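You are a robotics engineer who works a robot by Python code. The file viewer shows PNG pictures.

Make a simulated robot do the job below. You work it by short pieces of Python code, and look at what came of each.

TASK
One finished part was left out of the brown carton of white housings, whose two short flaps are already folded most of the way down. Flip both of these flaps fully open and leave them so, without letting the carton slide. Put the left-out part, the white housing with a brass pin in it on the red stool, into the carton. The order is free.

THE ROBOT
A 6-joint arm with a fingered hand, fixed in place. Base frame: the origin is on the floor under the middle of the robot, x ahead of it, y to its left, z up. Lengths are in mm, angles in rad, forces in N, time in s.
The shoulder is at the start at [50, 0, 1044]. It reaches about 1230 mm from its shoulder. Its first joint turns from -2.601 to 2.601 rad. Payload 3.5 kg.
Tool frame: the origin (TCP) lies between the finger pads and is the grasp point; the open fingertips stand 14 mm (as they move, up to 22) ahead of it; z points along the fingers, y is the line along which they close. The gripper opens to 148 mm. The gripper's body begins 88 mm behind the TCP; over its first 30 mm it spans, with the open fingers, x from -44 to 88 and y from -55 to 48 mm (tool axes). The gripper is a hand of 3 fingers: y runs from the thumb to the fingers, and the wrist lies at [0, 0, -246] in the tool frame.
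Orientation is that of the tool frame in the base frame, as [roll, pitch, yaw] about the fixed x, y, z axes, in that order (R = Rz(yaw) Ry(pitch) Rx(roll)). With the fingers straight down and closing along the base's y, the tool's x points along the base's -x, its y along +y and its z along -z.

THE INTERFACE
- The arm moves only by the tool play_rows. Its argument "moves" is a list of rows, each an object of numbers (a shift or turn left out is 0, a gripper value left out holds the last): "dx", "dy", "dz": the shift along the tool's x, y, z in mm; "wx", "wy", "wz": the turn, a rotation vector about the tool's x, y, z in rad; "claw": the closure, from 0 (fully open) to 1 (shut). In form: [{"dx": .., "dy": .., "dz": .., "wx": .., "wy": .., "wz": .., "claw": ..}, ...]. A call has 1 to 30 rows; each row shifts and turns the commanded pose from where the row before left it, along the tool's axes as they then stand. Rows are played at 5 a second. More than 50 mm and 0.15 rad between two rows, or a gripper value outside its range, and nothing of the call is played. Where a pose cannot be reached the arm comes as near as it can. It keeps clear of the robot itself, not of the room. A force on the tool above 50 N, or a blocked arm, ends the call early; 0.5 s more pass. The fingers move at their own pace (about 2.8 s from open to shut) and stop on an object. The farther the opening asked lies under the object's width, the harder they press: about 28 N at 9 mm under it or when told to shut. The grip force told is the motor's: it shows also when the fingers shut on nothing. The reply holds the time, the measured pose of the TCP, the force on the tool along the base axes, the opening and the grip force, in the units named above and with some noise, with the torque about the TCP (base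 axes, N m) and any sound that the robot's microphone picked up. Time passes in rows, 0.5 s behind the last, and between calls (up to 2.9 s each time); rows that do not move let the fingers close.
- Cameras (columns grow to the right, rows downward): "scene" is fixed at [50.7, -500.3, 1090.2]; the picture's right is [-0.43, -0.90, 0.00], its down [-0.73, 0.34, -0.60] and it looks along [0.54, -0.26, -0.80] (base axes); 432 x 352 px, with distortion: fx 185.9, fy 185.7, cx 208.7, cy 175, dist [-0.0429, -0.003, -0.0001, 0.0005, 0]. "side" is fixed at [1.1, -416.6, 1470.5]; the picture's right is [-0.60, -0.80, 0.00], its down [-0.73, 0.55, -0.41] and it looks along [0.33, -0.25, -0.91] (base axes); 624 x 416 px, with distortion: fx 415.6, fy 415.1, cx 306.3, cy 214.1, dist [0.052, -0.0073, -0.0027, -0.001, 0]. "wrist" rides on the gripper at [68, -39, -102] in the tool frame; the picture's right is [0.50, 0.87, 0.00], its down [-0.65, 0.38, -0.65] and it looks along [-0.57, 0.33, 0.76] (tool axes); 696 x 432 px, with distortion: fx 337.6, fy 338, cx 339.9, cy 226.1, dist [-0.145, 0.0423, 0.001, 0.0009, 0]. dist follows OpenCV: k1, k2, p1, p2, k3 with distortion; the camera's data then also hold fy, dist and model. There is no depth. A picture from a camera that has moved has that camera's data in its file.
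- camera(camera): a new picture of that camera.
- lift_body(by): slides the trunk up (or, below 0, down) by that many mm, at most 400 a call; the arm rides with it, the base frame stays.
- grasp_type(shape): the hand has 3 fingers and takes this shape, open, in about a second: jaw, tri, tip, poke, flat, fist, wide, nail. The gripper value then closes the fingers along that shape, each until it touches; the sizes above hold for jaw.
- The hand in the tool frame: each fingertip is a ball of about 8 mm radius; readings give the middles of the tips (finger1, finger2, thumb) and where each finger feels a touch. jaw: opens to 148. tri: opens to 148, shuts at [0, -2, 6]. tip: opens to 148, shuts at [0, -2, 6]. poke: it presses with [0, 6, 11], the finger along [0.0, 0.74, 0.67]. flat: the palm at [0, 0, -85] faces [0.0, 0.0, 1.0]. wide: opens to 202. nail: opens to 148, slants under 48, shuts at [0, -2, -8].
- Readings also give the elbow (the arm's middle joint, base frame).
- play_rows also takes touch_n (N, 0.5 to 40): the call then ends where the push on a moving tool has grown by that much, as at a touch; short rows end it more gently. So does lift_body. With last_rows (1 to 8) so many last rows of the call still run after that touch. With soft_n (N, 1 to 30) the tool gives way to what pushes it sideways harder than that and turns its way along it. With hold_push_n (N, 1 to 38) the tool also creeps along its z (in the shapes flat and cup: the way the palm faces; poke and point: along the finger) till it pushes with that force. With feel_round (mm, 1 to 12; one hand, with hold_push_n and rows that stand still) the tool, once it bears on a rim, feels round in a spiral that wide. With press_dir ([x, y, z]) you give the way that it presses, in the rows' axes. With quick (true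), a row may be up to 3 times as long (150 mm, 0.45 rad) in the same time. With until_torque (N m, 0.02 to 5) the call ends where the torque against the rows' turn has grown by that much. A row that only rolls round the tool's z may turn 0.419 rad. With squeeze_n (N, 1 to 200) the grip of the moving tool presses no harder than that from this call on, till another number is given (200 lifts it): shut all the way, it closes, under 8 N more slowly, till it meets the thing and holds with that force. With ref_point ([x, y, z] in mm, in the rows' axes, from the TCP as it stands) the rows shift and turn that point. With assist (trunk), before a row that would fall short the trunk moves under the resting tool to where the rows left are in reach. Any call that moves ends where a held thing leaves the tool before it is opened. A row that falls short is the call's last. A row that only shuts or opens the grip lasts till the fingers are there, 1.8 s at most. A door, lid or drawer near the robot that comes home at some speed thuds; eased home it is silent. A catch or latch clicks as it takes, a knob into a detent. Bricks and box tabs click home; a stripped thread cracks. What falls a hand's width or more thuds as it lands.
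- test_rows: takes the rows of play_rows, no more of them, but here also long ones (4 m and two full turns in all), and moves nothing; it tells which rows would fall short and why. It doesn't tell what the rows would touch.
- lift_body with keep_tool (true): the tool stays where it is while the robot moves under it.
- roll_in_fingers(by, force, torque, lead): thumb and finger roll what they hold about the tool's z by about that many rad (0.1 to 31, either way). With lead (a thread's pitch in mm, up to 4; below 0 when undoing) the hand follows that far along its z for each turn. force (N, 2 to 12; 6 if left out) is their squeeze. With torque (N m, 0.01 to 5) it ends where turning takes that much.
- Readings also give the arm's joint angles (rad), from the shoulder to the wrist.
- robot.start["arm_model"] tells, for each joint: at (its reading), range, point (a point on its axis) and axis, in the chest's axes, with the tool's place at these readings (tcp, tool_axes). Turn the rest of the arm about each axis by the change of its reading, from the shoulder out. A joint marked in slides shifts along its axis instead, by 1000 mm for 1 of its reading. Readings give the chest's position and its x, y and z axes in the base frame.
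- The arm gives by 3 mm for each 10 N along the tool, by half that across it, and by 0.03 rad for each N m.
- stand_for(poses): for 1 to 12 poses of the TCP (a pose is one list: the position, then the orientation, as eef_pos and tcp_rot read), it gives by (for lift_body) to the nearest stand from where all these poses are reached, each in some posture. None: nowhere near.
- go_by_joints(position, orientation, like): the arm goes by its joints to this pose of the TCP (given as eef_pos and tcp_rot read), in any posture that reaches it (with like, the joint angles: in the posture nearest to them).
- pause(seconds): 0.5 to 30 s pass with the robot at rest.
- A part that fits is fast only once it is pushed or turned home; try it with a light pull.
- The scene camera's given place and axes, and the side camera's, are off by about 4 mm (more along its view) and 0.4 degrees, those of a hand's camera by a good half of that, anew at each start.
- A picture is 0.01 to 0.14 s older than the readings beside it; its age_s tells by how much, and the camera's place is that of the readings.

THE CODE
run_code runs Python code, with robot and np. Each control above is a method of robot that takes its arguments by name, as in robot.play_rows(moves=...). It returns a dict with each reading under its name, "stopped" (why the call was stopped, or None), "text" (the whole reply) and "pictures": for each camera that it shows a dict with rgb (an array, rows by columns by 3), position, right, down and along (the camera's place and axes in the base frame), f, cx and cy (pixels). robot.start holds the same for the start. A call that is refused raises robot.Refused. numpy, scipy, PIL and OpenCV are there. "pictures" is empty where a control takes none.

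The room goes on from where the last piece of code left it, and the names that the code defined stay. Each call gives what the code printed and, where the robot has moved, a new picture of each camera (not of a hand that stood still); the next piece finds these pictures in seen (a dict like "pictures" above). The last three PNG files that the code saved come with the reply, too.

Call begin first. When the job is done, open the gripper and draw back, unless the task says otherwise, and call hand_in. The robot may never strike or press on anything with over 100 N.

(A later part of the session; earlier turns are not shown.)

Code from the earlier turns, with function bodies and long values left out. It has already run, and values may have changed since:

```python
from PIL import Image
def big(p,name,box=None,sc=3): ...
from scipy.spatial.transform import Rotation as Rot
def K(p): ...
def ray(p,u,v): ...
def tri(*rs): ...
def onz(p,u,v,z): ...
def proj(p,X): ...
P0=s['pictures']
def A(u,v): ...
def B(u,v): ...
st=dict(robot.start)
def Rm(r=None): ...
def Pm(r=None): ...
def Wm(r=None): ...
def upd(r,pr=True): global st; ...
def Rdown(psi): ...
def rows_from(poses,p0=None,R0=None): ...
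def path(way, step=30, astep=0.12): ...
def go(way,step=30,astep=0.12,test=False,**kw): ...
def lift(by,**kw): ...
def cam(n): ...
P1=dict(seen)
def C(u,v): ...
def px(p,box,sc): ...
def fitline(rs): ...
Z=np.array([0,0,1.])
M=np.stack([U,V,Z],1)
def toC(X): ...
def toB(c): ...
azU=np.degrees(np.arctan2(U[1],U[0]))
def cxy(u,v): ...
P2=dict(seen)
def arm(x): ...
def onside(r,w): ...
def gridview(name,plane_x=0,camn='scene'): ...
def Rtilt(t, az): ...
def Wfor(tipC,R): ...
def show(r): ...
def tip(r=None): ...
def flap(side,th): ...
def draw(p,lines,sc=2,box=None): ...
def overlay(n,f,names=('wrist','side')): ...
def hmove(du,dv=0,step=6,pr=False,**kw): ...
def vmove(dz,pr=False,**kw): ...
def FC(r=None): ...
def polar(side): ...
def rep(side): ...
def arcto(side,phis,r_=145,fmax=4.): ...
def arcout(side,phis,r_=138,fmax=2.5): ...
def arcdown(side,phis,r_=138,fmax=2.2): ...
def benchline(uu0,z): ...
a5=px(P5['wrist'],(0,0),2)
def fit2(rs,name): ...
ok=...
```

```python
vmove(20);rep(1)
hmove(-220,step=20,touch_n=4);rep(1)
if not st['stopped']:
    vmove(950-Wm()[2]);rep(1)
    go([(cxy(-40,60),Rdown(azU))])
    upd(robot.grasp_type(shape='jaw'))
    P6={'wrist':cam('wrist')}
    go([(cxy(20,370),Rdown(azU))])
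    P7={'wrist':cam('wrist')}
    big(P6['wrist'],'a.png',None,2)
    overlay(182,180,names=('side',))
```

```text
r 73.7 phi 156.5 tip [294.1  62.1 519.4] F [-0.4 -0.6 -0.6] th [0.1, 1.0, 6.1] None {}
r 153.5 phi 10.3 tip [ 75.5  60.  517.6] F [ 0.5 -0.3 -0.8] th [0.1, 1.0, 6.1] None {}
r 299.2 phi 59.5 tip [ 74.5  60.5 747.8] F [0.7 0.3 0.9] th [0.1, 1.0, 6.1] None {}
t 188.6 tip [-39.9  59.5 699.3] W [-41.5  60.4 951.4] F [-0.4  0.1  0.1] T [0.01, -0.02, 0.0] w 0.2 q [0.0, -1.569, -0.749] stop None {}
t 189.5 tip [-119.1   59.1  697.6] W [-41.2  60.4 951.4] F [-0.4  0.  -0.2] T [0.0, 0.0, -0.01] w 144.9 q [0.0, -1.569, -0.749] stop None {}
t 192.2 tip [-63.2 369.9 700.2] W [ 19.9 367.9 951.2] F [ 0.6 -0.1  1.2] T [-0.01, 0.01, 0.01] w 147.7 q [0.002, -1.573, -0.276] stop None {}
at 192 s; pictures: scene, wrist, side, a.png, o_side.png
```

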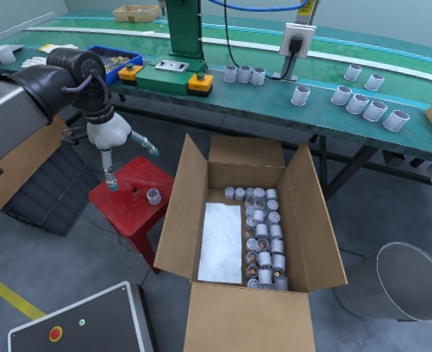

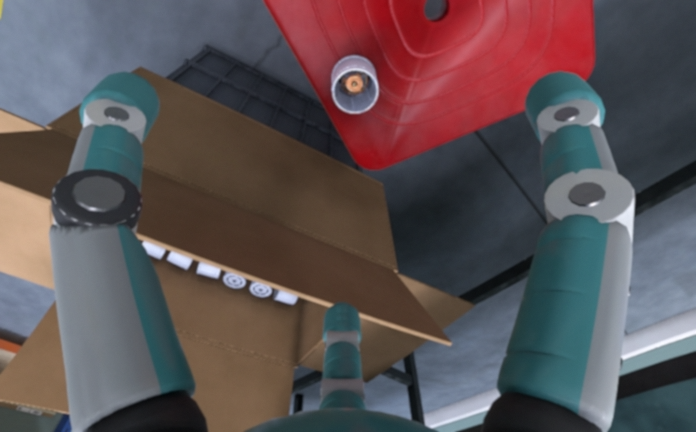

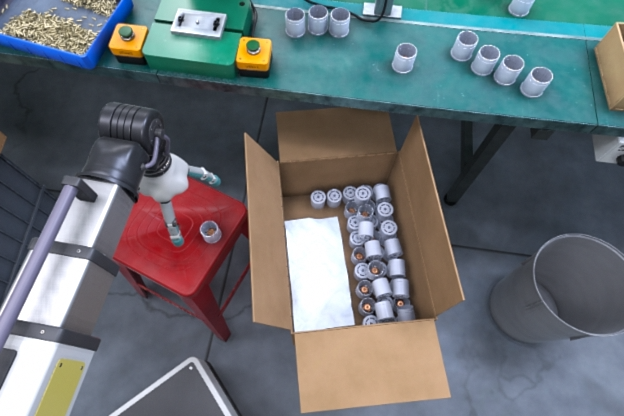

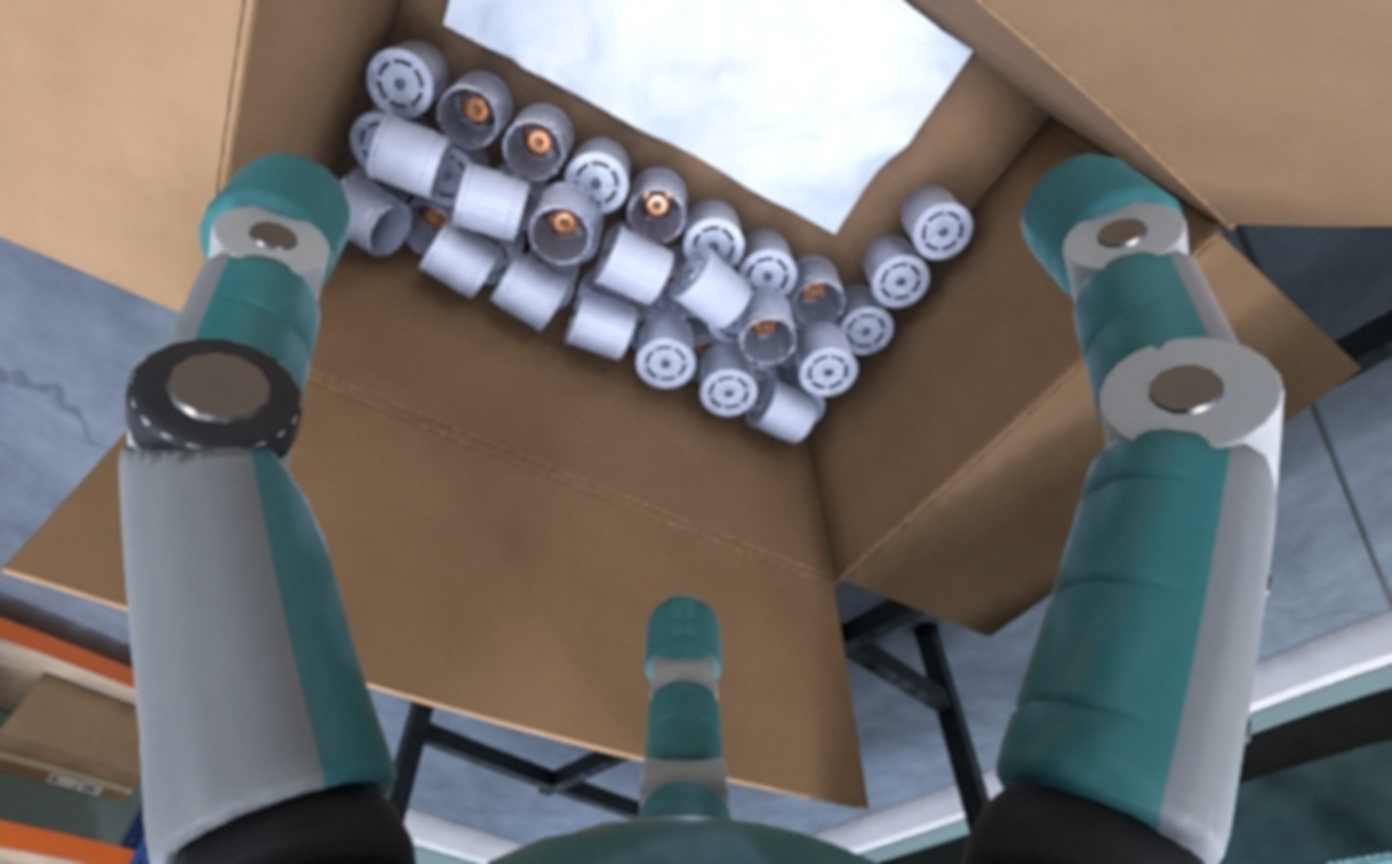

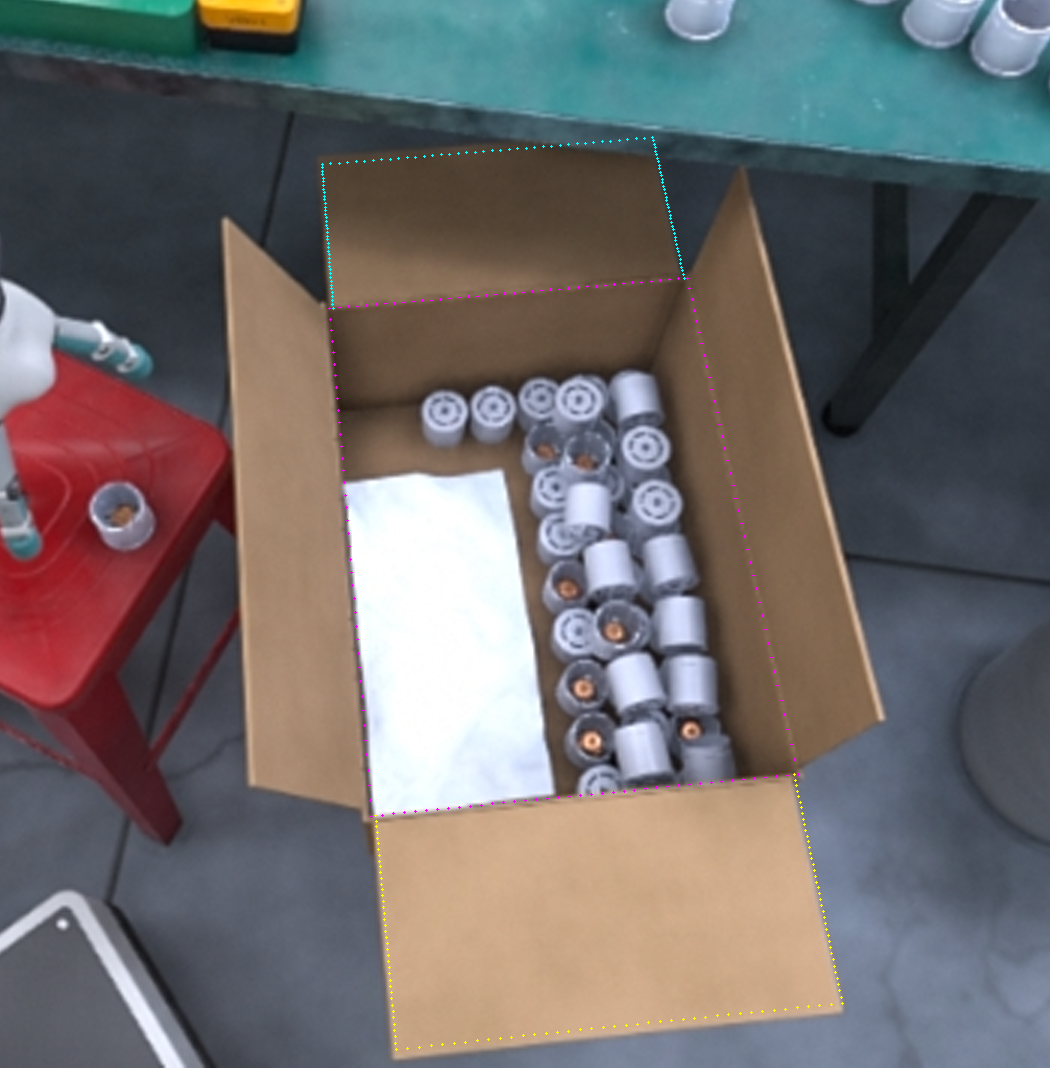

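```python
P7=dict(seen)
a6=px(P6['wrist'],(0,0),2);sd=px(P7['side'],(170,60),3);a2=px(P2['wrist'],(0,0),2)
for k,rs in {'paperFR':[a6(835,234),sd(503,470)],'paperFL':[a6(972,52),sd(344,483)],'paperNR':[a6(443,24)]+[ray(P7['scene'],241,284)],
 'h1':[a6(399,84),sd(600,788)],'h4':[a6(595,183),sd(575,632)],'hfar':[a6(942,231),sd(444,410)],'pin2':[a6(475,109),sd(591,741)],'pin3':[a6(539,140),sd(584,688)],'pin5':[a6(657,204),sd(567,588)],'top':[a6(664,363),sd(657,501)]}.items():
    x,e=tri(*rs);print(k,toC(x),e)
x,e=tri(a6(1048,121),a5(0,0)) 
big(P7['wrist'],'a.png',(315,45,395,125),10)
big(P0['wrist'],'b.png',(340,0,420,60),10)
big(P1['wrist'],'c.png',(265,0,345,80),10)
```

```text
paperFR [136.8   3.  285.9] [2.1, 2.1]
paperFL [138.9 167.4 282.6] [2.9, 2.9]
paperNR [-195.3   -7.8  282.1] [2.4, 2.4]
h1 [-198.7  -38.3  336.8] [1.1, 1.1]
h4 [-55.2 -37.1 339. ] [0.5, 0.5]
hfar [213.   53.8 283.1] [3.3, 3.3]
pin2 [-151.4  -41.   307.1] [0.2, 0.2]
pin3 [-101.8  -41.4  305.5] [1.2, 1.2]
pin5 [ -5.4 -38.6 315.5] [1.3, 1.3]
top [  53.2 -127.9  369.7] [2.9, 2.9]
at 192 s; pictures: a.png, b.png, c.png
```

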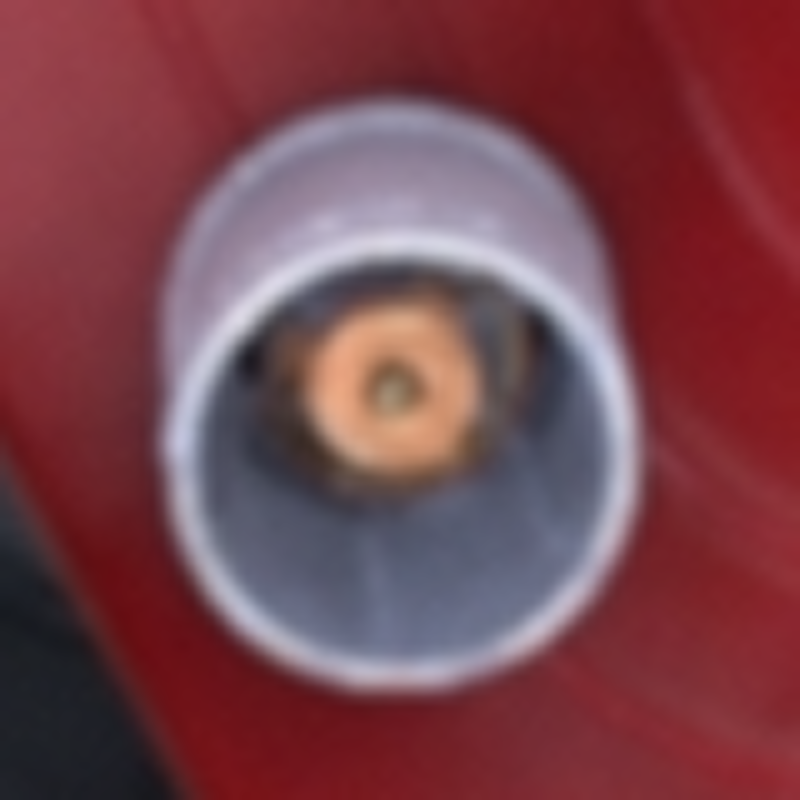

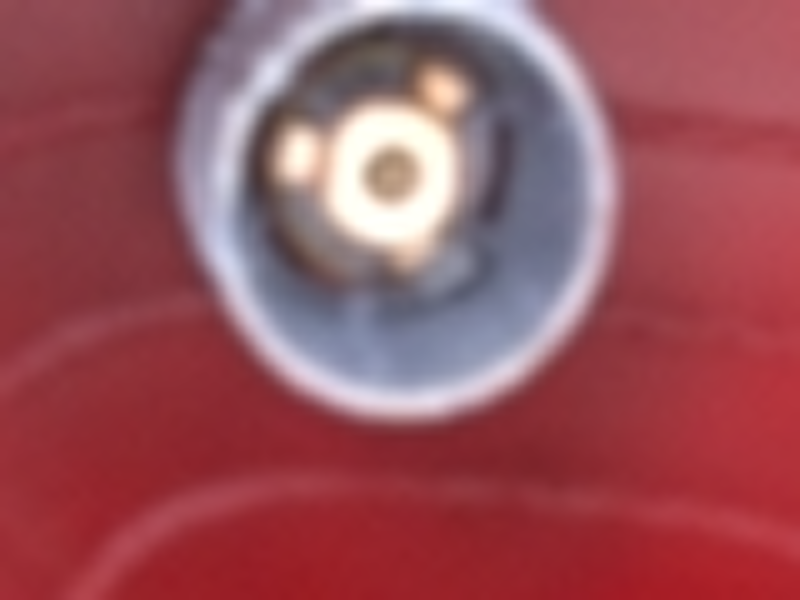

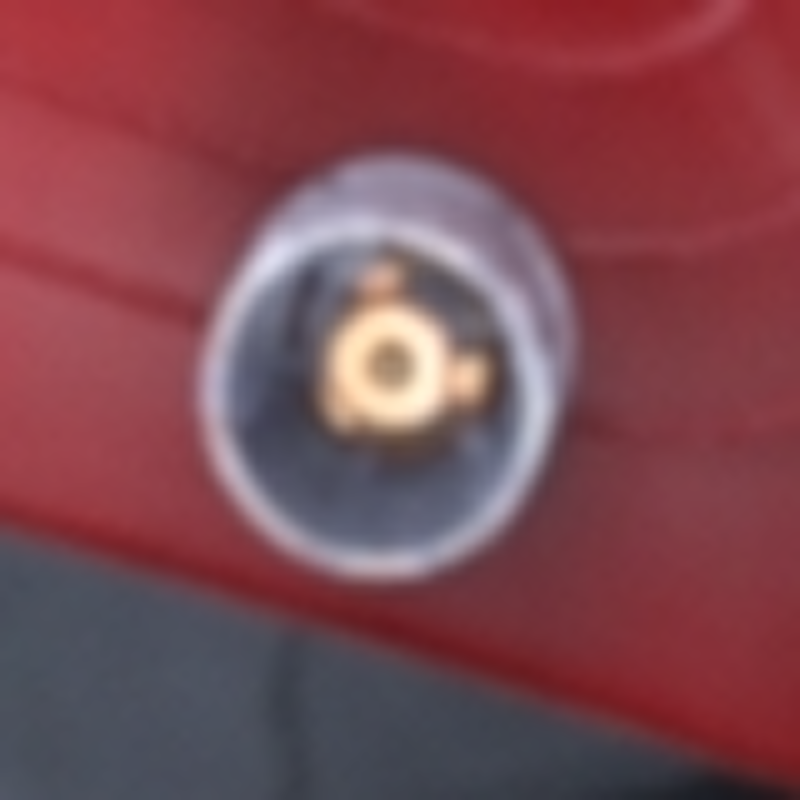

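```python
h7=px(P7['wrist'],(315,45),10);h0=px(P0['wrist'],(340,0),10);h1=px(P1['wrist'],(265,0),10)
x,e=tri(h7(404,460),h0(414,203),h1(377,400),A(116,556),B(165,420));print('rim',toC(x),e);HT=x
x2,e=tri(h7(392,390),h0(392,174),h1(388,367));print('pin',toC(x2),e)
def hz(r,z): o,d=r;return o+d*(z-o[2])/d[2]
print('dia',np.linalg.norm(hz(h7(165,460),HT[2])-hz(h7(643,460),HT[2])))
for z in (440,445,450): print(z,toC(hz(h7(388,320),z)),np.linalg.norm(hz(h7(162,320),z)-hz(h7(614,320),z)))
print('stool hole',[ (toC(x),e) for x,e in [tri(ray(P7['wrist'],437,7),ray(P0['wrist'],385.5,94.5),ray(P0['side'],175.5,227))]])
# beam clearance to left flap's near edge (flap leaning 28 deg)
Sx=np.array([-548.3,531.7])
def clear(u,v,wz,lean=29):
    W=np.array([u,v]);Ln=np.linalg.norm(W-Sx);d=(W-Sx)/Ln;n=np.array([-d[1],d[0]]);best=1e9
    for uu in np.linspace(-227,227,60):
      for s_ in np.linspace(0,166,30):
        p=np.array([uu,165+s_*np.sin(np.radians(lean))]);z=490+s_*np.cos(np.radians(lean))
        a=(p-Sx)@d-Ln;b=abs((p-Sx)@n);c=abs(z-wz)
        if a>40: continue
        h=44 if a>-115 else 32 if a>-(106+ (Ln-439)/2+10) else 42
        best=min(best,np.hypot(max(b-h,0),max(c-h,0)))
    return best
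for u,v in((-150,60),(-150,30),(-150,15),(-165,20),(-170,10),(-150,-38)):
    print(u,v,[round(clear(u,v,wz)) for wz in (555,570,600,630)])
```

```text
rim [ 44.2 353.4 494.3] [1.4, 1.7, 0.4, 3.8, 4.3]
pin [ 43.2 353.5 471.7] [0.3, 0.4, 0.7]
dia 44.246091520829594
440 [ 44.8 352.1 440. ] 47.9881562622988
445 [ 43.9 353.3 445. ] 47.33436666744455
450 [ 43.1 354.5 450. ] 46.68057707259035
stool hole [(array([ 76. , 450.5, 452.3]), [0.9, 2.4, 1.9])]
-150 60 [0, 0, 5, 15]
-150 30 [4, 8, 18, 27]
-150 15 [9, 14, 24, 33]
-165 20 [16, 20, 30, 39]
-170 10 [22, 27, 36, 46]
-150 -38 [30, 35, 35, 40]
at 192 s; pictures: none, as the robot has not moved
```

```python
def show(r):
    print('t',r.get('clock'),'tcp',toC(r['eef_pos']),'W',toC(Wm(r)),'F',np.array(r['force'])@M,'w',r['grip_width'],'gf',r['grip_force'],'tips',r['fingertips'],'stop',r['stopped'],{k:v for k,v in r.items() if 'touch' in k or 'sound' in k or 'heard' in k or 'feel' in k})
upd(robot.grasp_type(shape='tri'))
Rg=Rdown(azU-90)
go([(HT[:2],Rg)])
upd(robot.play_rows(moves=[{'claw':0.42},{},{}]))
vmove(540-Pm()[2],pr=True)
ring=lambda c,r_:[(c[0]+r_*np.cos(a),c[1]+r_*np.sin(a),c[2]) for a in np.linspace(0,2*np.pi,13)]
p=cam('wrist');Image.fromarray(draw(p,[(ring(toC(HT),22.5),(0,255,0))],2)).save('a.png')
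```

```text
t 193.1 tcp [ 19.4 369.2 705.2] W [ 19.5 367.7 951.2] F [0.8 0.  0.5] w 147.7 gf 0.1 tips [[71.3, 40.4, 6.1], [-71.4, 41.5, 5.6], [0.3, -82.4, 5.2]] stop None {}
t 196.4 tcp [ 43.6 355.6 705.5] W [ 44.3 355.7 951.5] F [0.  0.  0.1] w 147.7 gf 0.0 tips [[71.3, 40.4, 6.1], [-71.4, 41.5, 5.6], [0.3, -82.4, 5.2]] stop None {}
t 198.8 tcp [ 43.6 355.6 705.5] W [ 44.3 355.7 951.5] F [ 0.  -0.2 -0.1] w 86.9 gf 0.1 tips [[43.3, 25.1, 6.0], [-43.5, 25.7, 5.5], [-0.3, -51.7, 6.6]] stop None {}
t 201.0 tcp [ 44.8 356.  539. ] W [ 45.5 356.1 785. ] F [-0.5 -1.   1.3] w 86.9 gf 0.1 tips [[43.3, 25.1, 6.0], [-43.5, 25.7, 5.5], [-0.3, -51.7, 6.6]] stop None {}
at 201 s; pictures: scene, wrist, side, a.png
```

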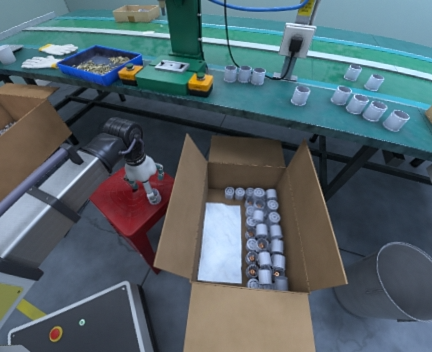

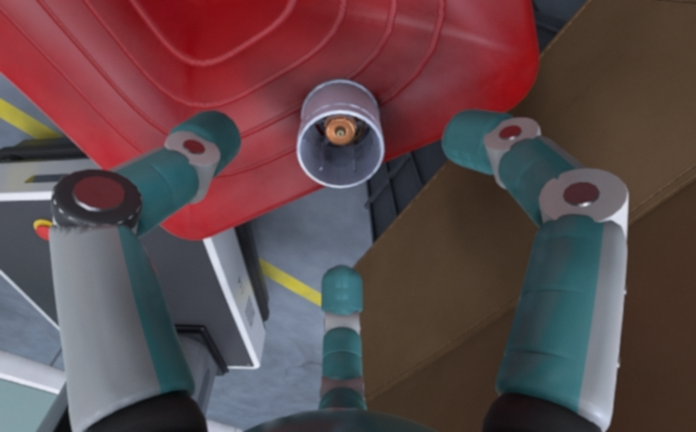

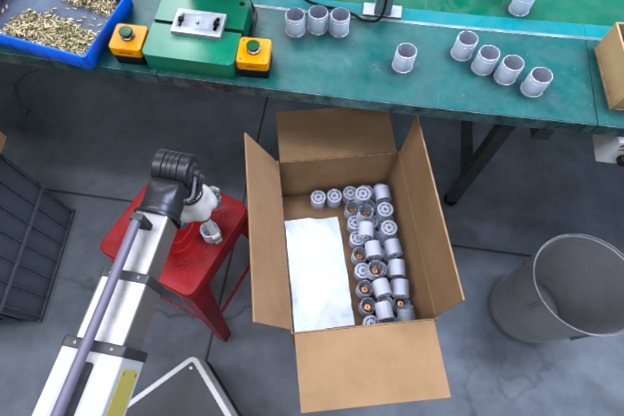

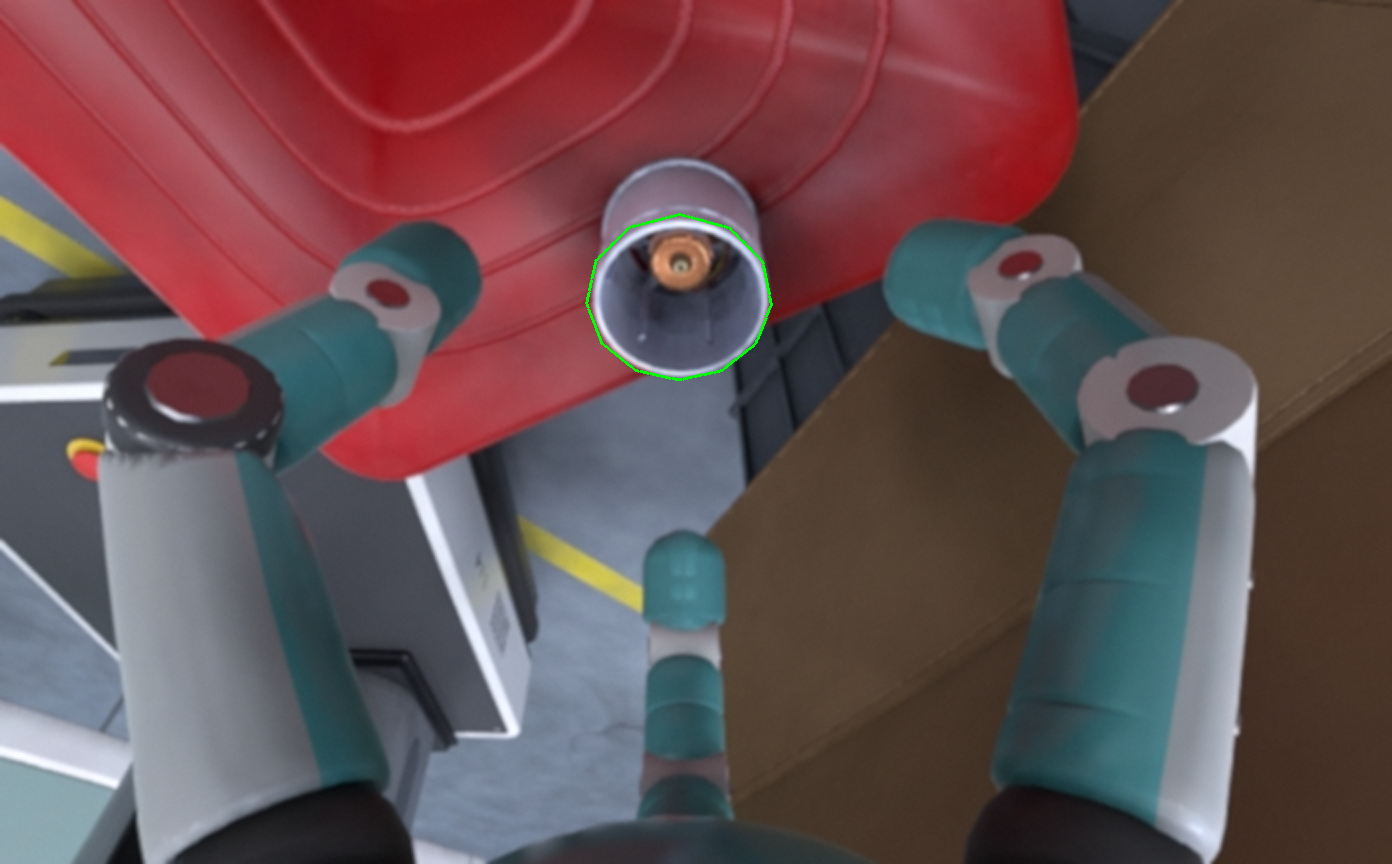

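```python
c=toC(HT);t_=toC(Pm());hmove(c[0]-t_[0],c[1]-t_[1]-0.5,pr=True)
vmove(484-Pm()[2],touch_n=3,pr=True)
if not st['stopped']:
    upd(robot.play_rows(moves=[{'claw':0.6},{}]))
    upd(robot.play_rows(moves=[{'claw':1.0}]+[{}]*8,squeeze_n=9))
    big(cam('wrist'),'a.png',None,2)
    if 35<st['grip_width']<52:
        vmove(25,pr=True)
```

```text
t 201.5 tcp [ 44.  350.5 538.8] W [ 44.7 350.7 784.8] F [-0.5 -0.4 -0.2] w 86.9 gf 0.1 tips [[43.3, 25.1, 6.0], [-43.5, 25.7, 5.5], [-0.3, -51.7, 6.6]] stop None {}
t 205.4 tcp [ 44.8 352.  484.6] W [ 45.6 352.2 730.6] F [ 0.2 -0.5 -0.1] w 86.9 gf 0.0 tips [[43.3, 25.1, 6.0], [-43.5, 25.7, 5.5], [-0.3, -51.7, 6.6]] stop None {}
t 206.9 tcp [ 44.8 352.  484.7] W [ 45.6 352.2 730.7] F [ 0.1 -0.4  0.2] w 58.5 gf 0.1 tips [[31.9, 18.3, 5.5], [-31.6, 18.2, 6.2], [0.2, -37.0, 6.2]] stop None {}
t 209.4 tcp [ 44.8 352.  484.7] W [ 45.6 352.2 730.7] F [ 0.1 -0.5 -0.2] w 38.8 gf 6.3 tips [[20.8, 13.3, 5.9], [-22.1, 11.8, 4.6], [-0.1, -28.8, 6.2]] stop None {'touch': [[17.1, 8.9, 6.8], [-18.1, 7.3, 6.2], [-0.1, -23.8, 6.0]]}
t 210.3 tcp [ 45.3 351.5 511.2] W [ 46.  351.6 757.2] F [0.  0.1 0.1] w 38.8 gf 6.4 tips [[20.8, 13.3, 5.9], [-22.1, 11.8, 4.6], [-0.1, -28.8, 6.2]] stop None {'touch': [[17.1, 8.7, 5.9], [-18.7, 7.6, 5.5], [0.2, -24.3, 6.6]]}
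at 210 s; pictures: scene, wrist, side, a.png
```

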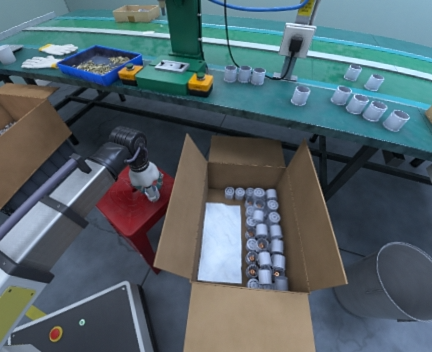

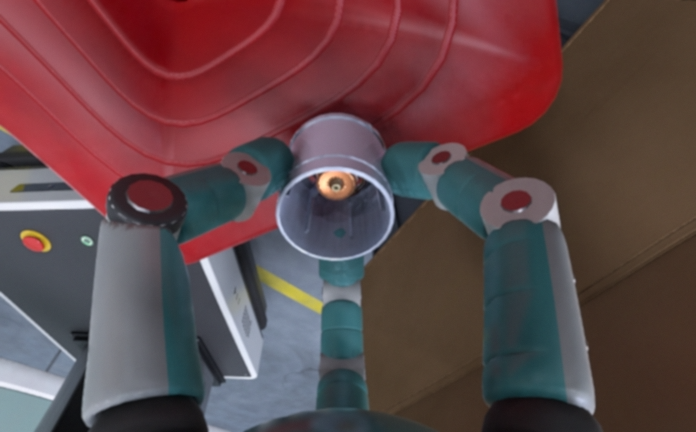

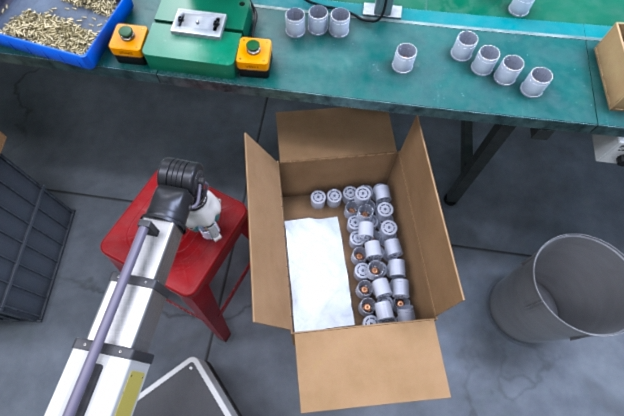

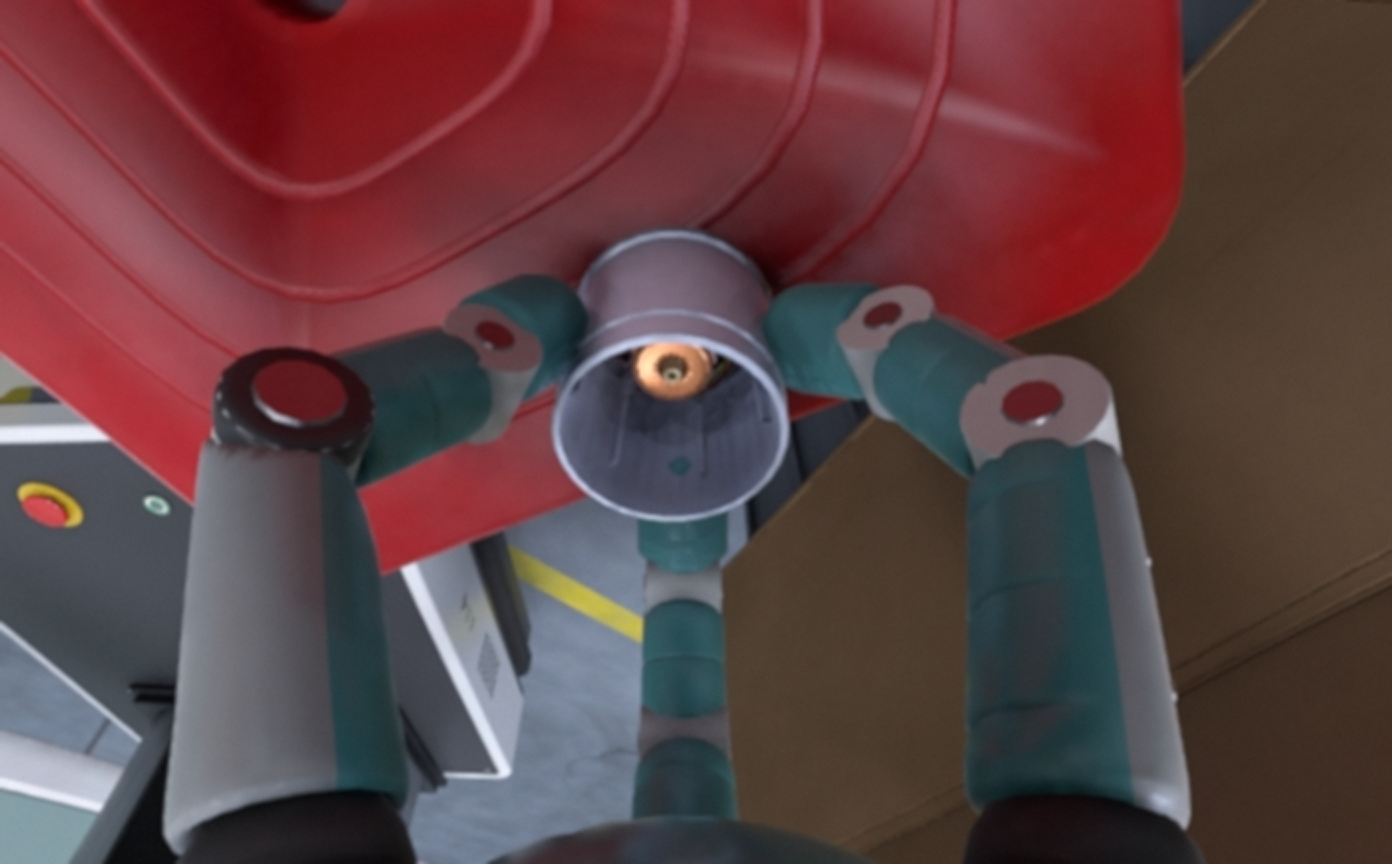

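```python
vmove(708-Pm()[2],pr=True)
zt=M@np.array([11,21,-245.]);zt/=np.linalg.norm(zt)
ax=np.cross(-Z,zt);Rp=Rot.from_rotvec(ax/np.linalg.norm(ax)*np.arcsin(np.linalg.norm(ax))).as_matrix()@Rdown(azU-78)
go([(cxy(-158,6),Rp)],step=18)
vmove(690-Wm()[2],pr=True)
big(cam('side'),'a.png',(190,200,450,416),5)
big(cam('scene'),'b.png',(110,170,340,352),5)
```

```text
t 212.9 tcp [ 43.6 351.8 706.6] W [ 44.3 352.  952.6] F [-0.7  0.2 -0.5] w 38.9 gf 6.2 tips [[20.8, 13.3, 5.9], [-23.3, 12.3, 6.0], [-0.1, -28.8, 6.2]] stop None {'touch': [[17.1, 10.1, 6.7], [-19.5, 8.0, 6.3], [-0.1, -23.4, 6.0]]}
t 218.2 tcp [-146.2   27.4  708.2] W [-157.7    7.3  953.1] F [0.3 0.2 0. ] w 38.9 gf 6.6 tips [[22.2, 12.5, 6.4], [-21.8, 13.5, 6.4], [-0.1, -28.8, 6.2]] stop None {'touch': [[17.0, 9.2, 4.9], [-18.0, 9.6, 6.3], [-0.4, -23.3, 6.1]]}
t 221.6 tcp [-144.8   27.4  444.6] W [-156.3    7.4  689.5] F [-0.7 -0.3 -0.8] w 40.1 gf 6.3 tips [[22.0, 12.7, 6.3], [-22.0, 12.6, 6.2], [-0.1, -28.8, 6.2]] stop None {'touch': [[17.0, 9.3, 6.6], [-18.1, 8.0, 5.2], [-0.5, -24.3, 5.6]]}
at 222 s; pictures: scene, wrist, side, a.png, b.png
```

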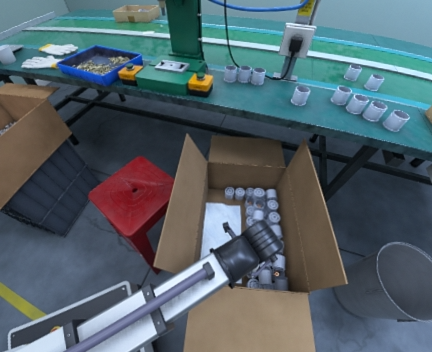

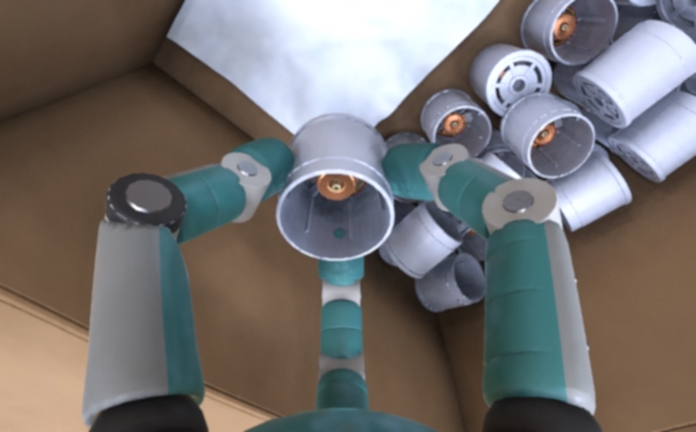

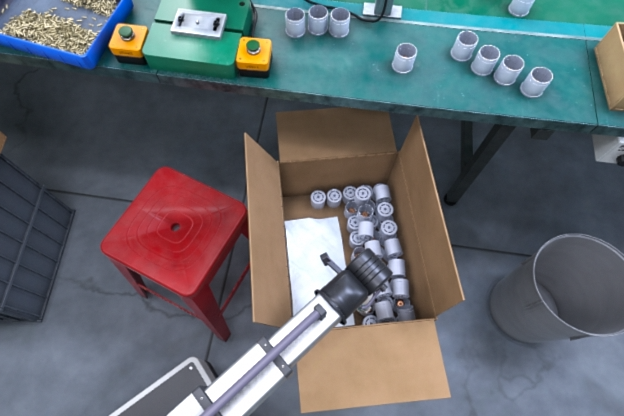

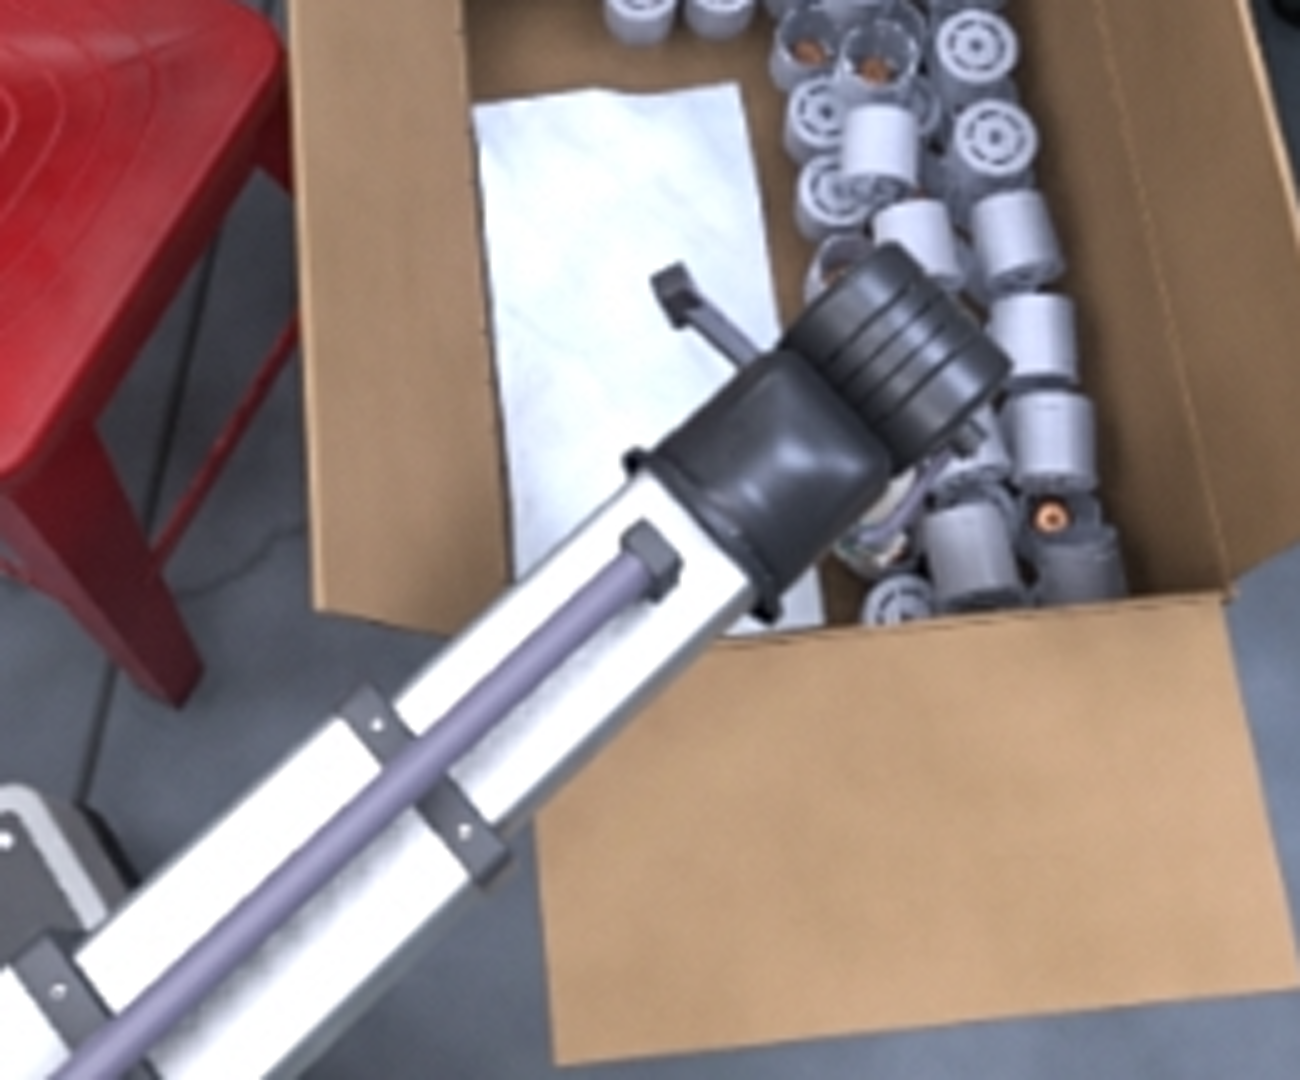

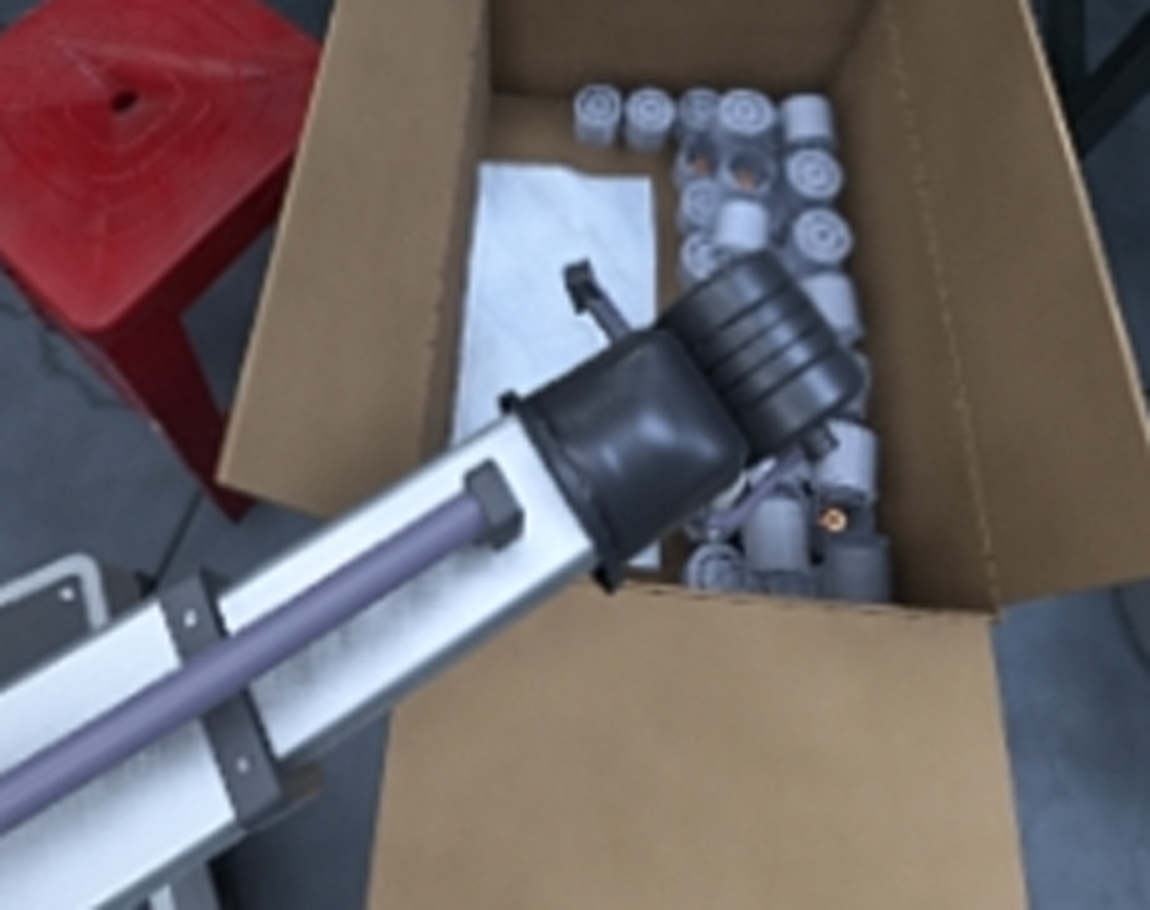

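```python
vmove(385-Pm()[2],touch_n=2.5,pr=True)
if not st['stopped']: vmove(340-Pm()[2],touch_n=2.5,pr=True)
big(cam('side'),'a.png',(190,200,450,416),5)
big(cam('wrist'),'b.png',None,2)
```

```text
t 225.9 tcp [-146.5   28.2  385.1] W [-157.9    8.1  630. ] F [0.4 0.1 0.1] w 39.7 gf 6.2 tips [[22.0, 12.7, 6.3], [-21.8, 12.6, 5.6], [-0.1, -28.8, 6.2]] stop None {'touch': [[17.8, 9.2, 6.2], [-18.0, 8.9, 6.5], [-0.4, -22.6, 6.2]]}
t 229.2 tcp [-146.7   27.2  338.1] W [-158.1    7.2  583. ] F [ 1.   0.8 -0.4] w 39.6 gf 6.0 tips [[22.1, 12.4, 6.3], [-21.8, 12.6, 5.6], [0.3, -29.0, 4.9]] stop None {'touch': [[16.9, 10.6, 5.9], [-17.9, 9.8, 5.4], [-0.3, -22.8, 4.9]]}
at 229 s; pictures: scene, wrist, side, a.png, b.png
```

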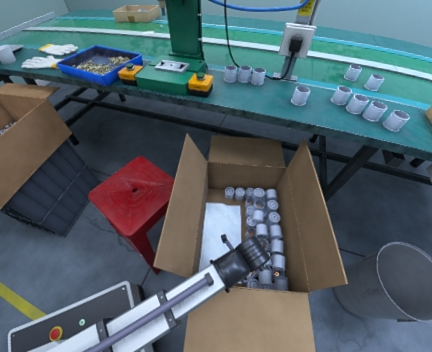

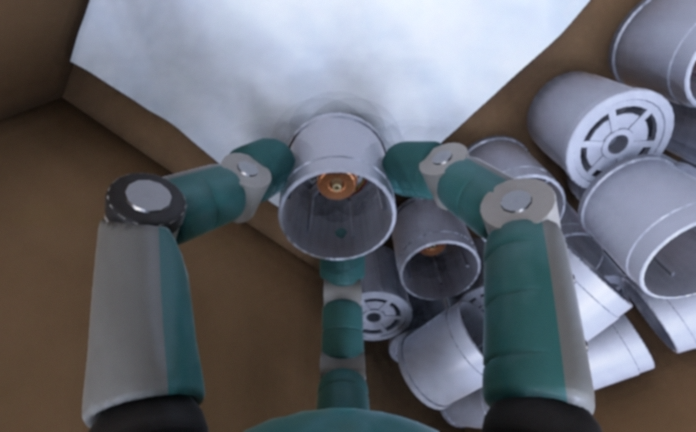

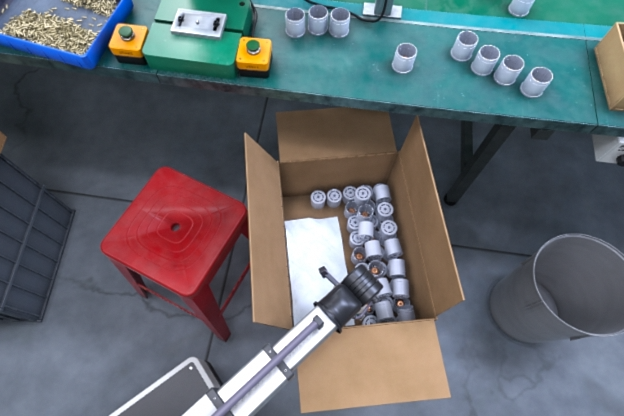

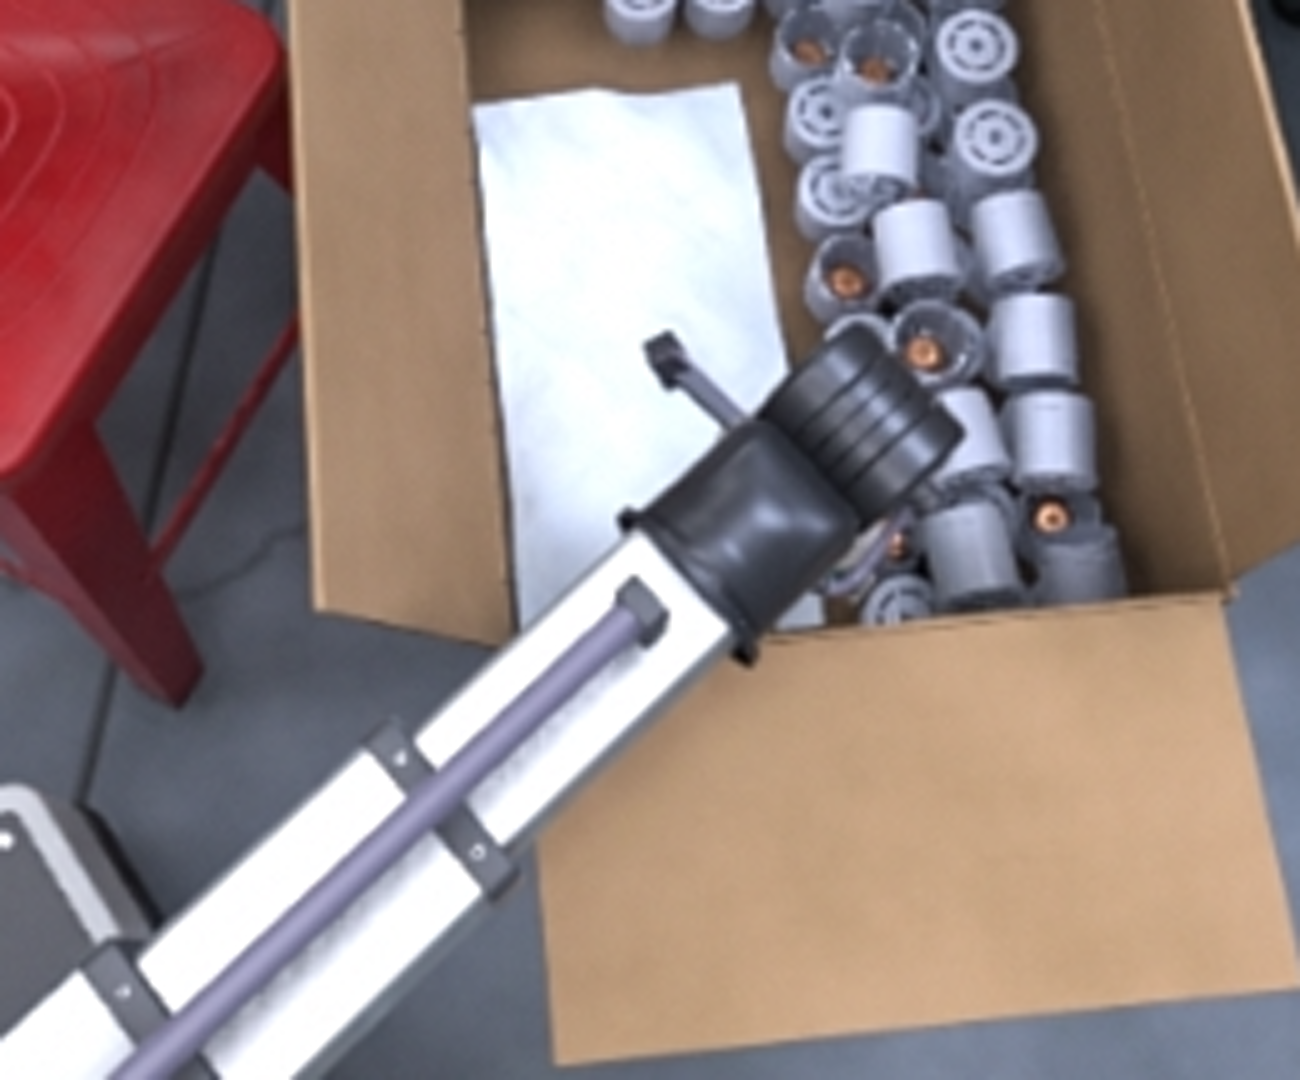

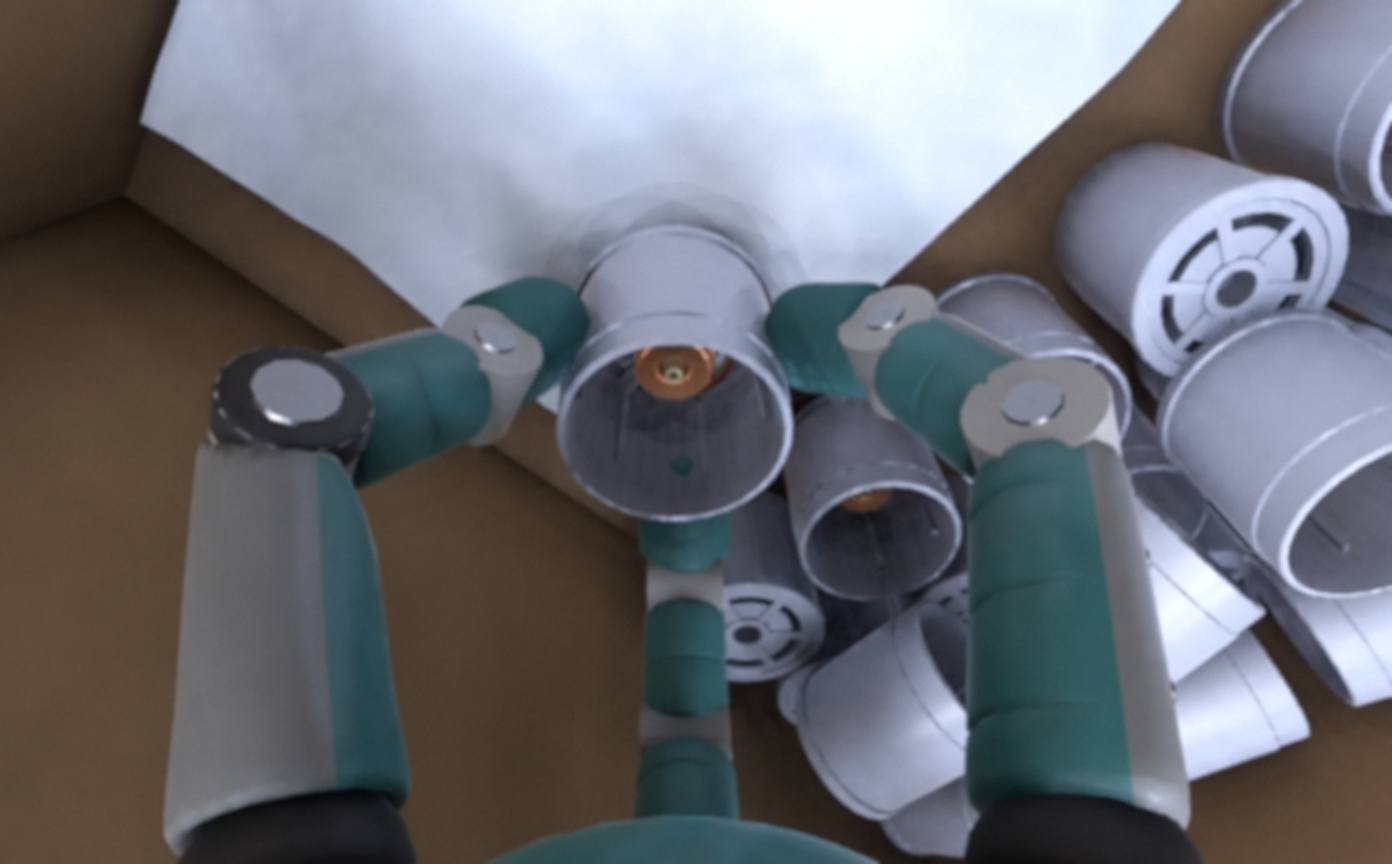

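```python
for i in range(11):
    vmove(-3,touch_n=1.8);print(toC(Pm()),FC(),st['stopped'])
    if st['stopped'] or FC()[2]>1.5 or Pm()[2]<310: break
upd(robot.pause(seconds=0.6))
```

```text
[-147.1   27.2  336.9] [-0.5  0.8 -0.5] None
[-147.4   26.9  334.3] [ 0.2  0.  -0.1] None
[-146.9   28.   332.2] [-0.3 -0.9 -0.2] None
[-146.2   26.9  327.6] [-1.1 -0.1 -1. ] None
[-146.7   27.1  324.4] [ 0.1  0.4 -0.6] None
[-146.9   27.   321.8] [-0.8 -0.4 -1. ] None
[-146.9   26.6  318.6] [ 0.3 -0.4 -0.3] None
[-147.6   26.4  316.7] [-0.7  0.2 -0.5] None
[-145.7   26.5  312.6] [ 0.3  0.1 -0.4] None
[-147.    27.   311.6] [ 0.9 -0.2  0.1] the force on the tool changed by as much as was asked; the commanded pose is now the measured one
t 237.7 tcp [-147.2   27.   311.6] W [-158.6    7.   556.5] F [-0.8 -0.   0.3] w 40.3 gf 9.2 tips [[21.6, 12.1, 5.8], [-21.3, 12.0, 5.2], [0.5, -28.8, 5.9]] stop None {'touch': [[17.5, 8.6, 5.9], [-18.1, 8.0, 6.3], [0.0, -23.5, 5.5]]}
at 238 s; pictures: scene, wrist, side
```

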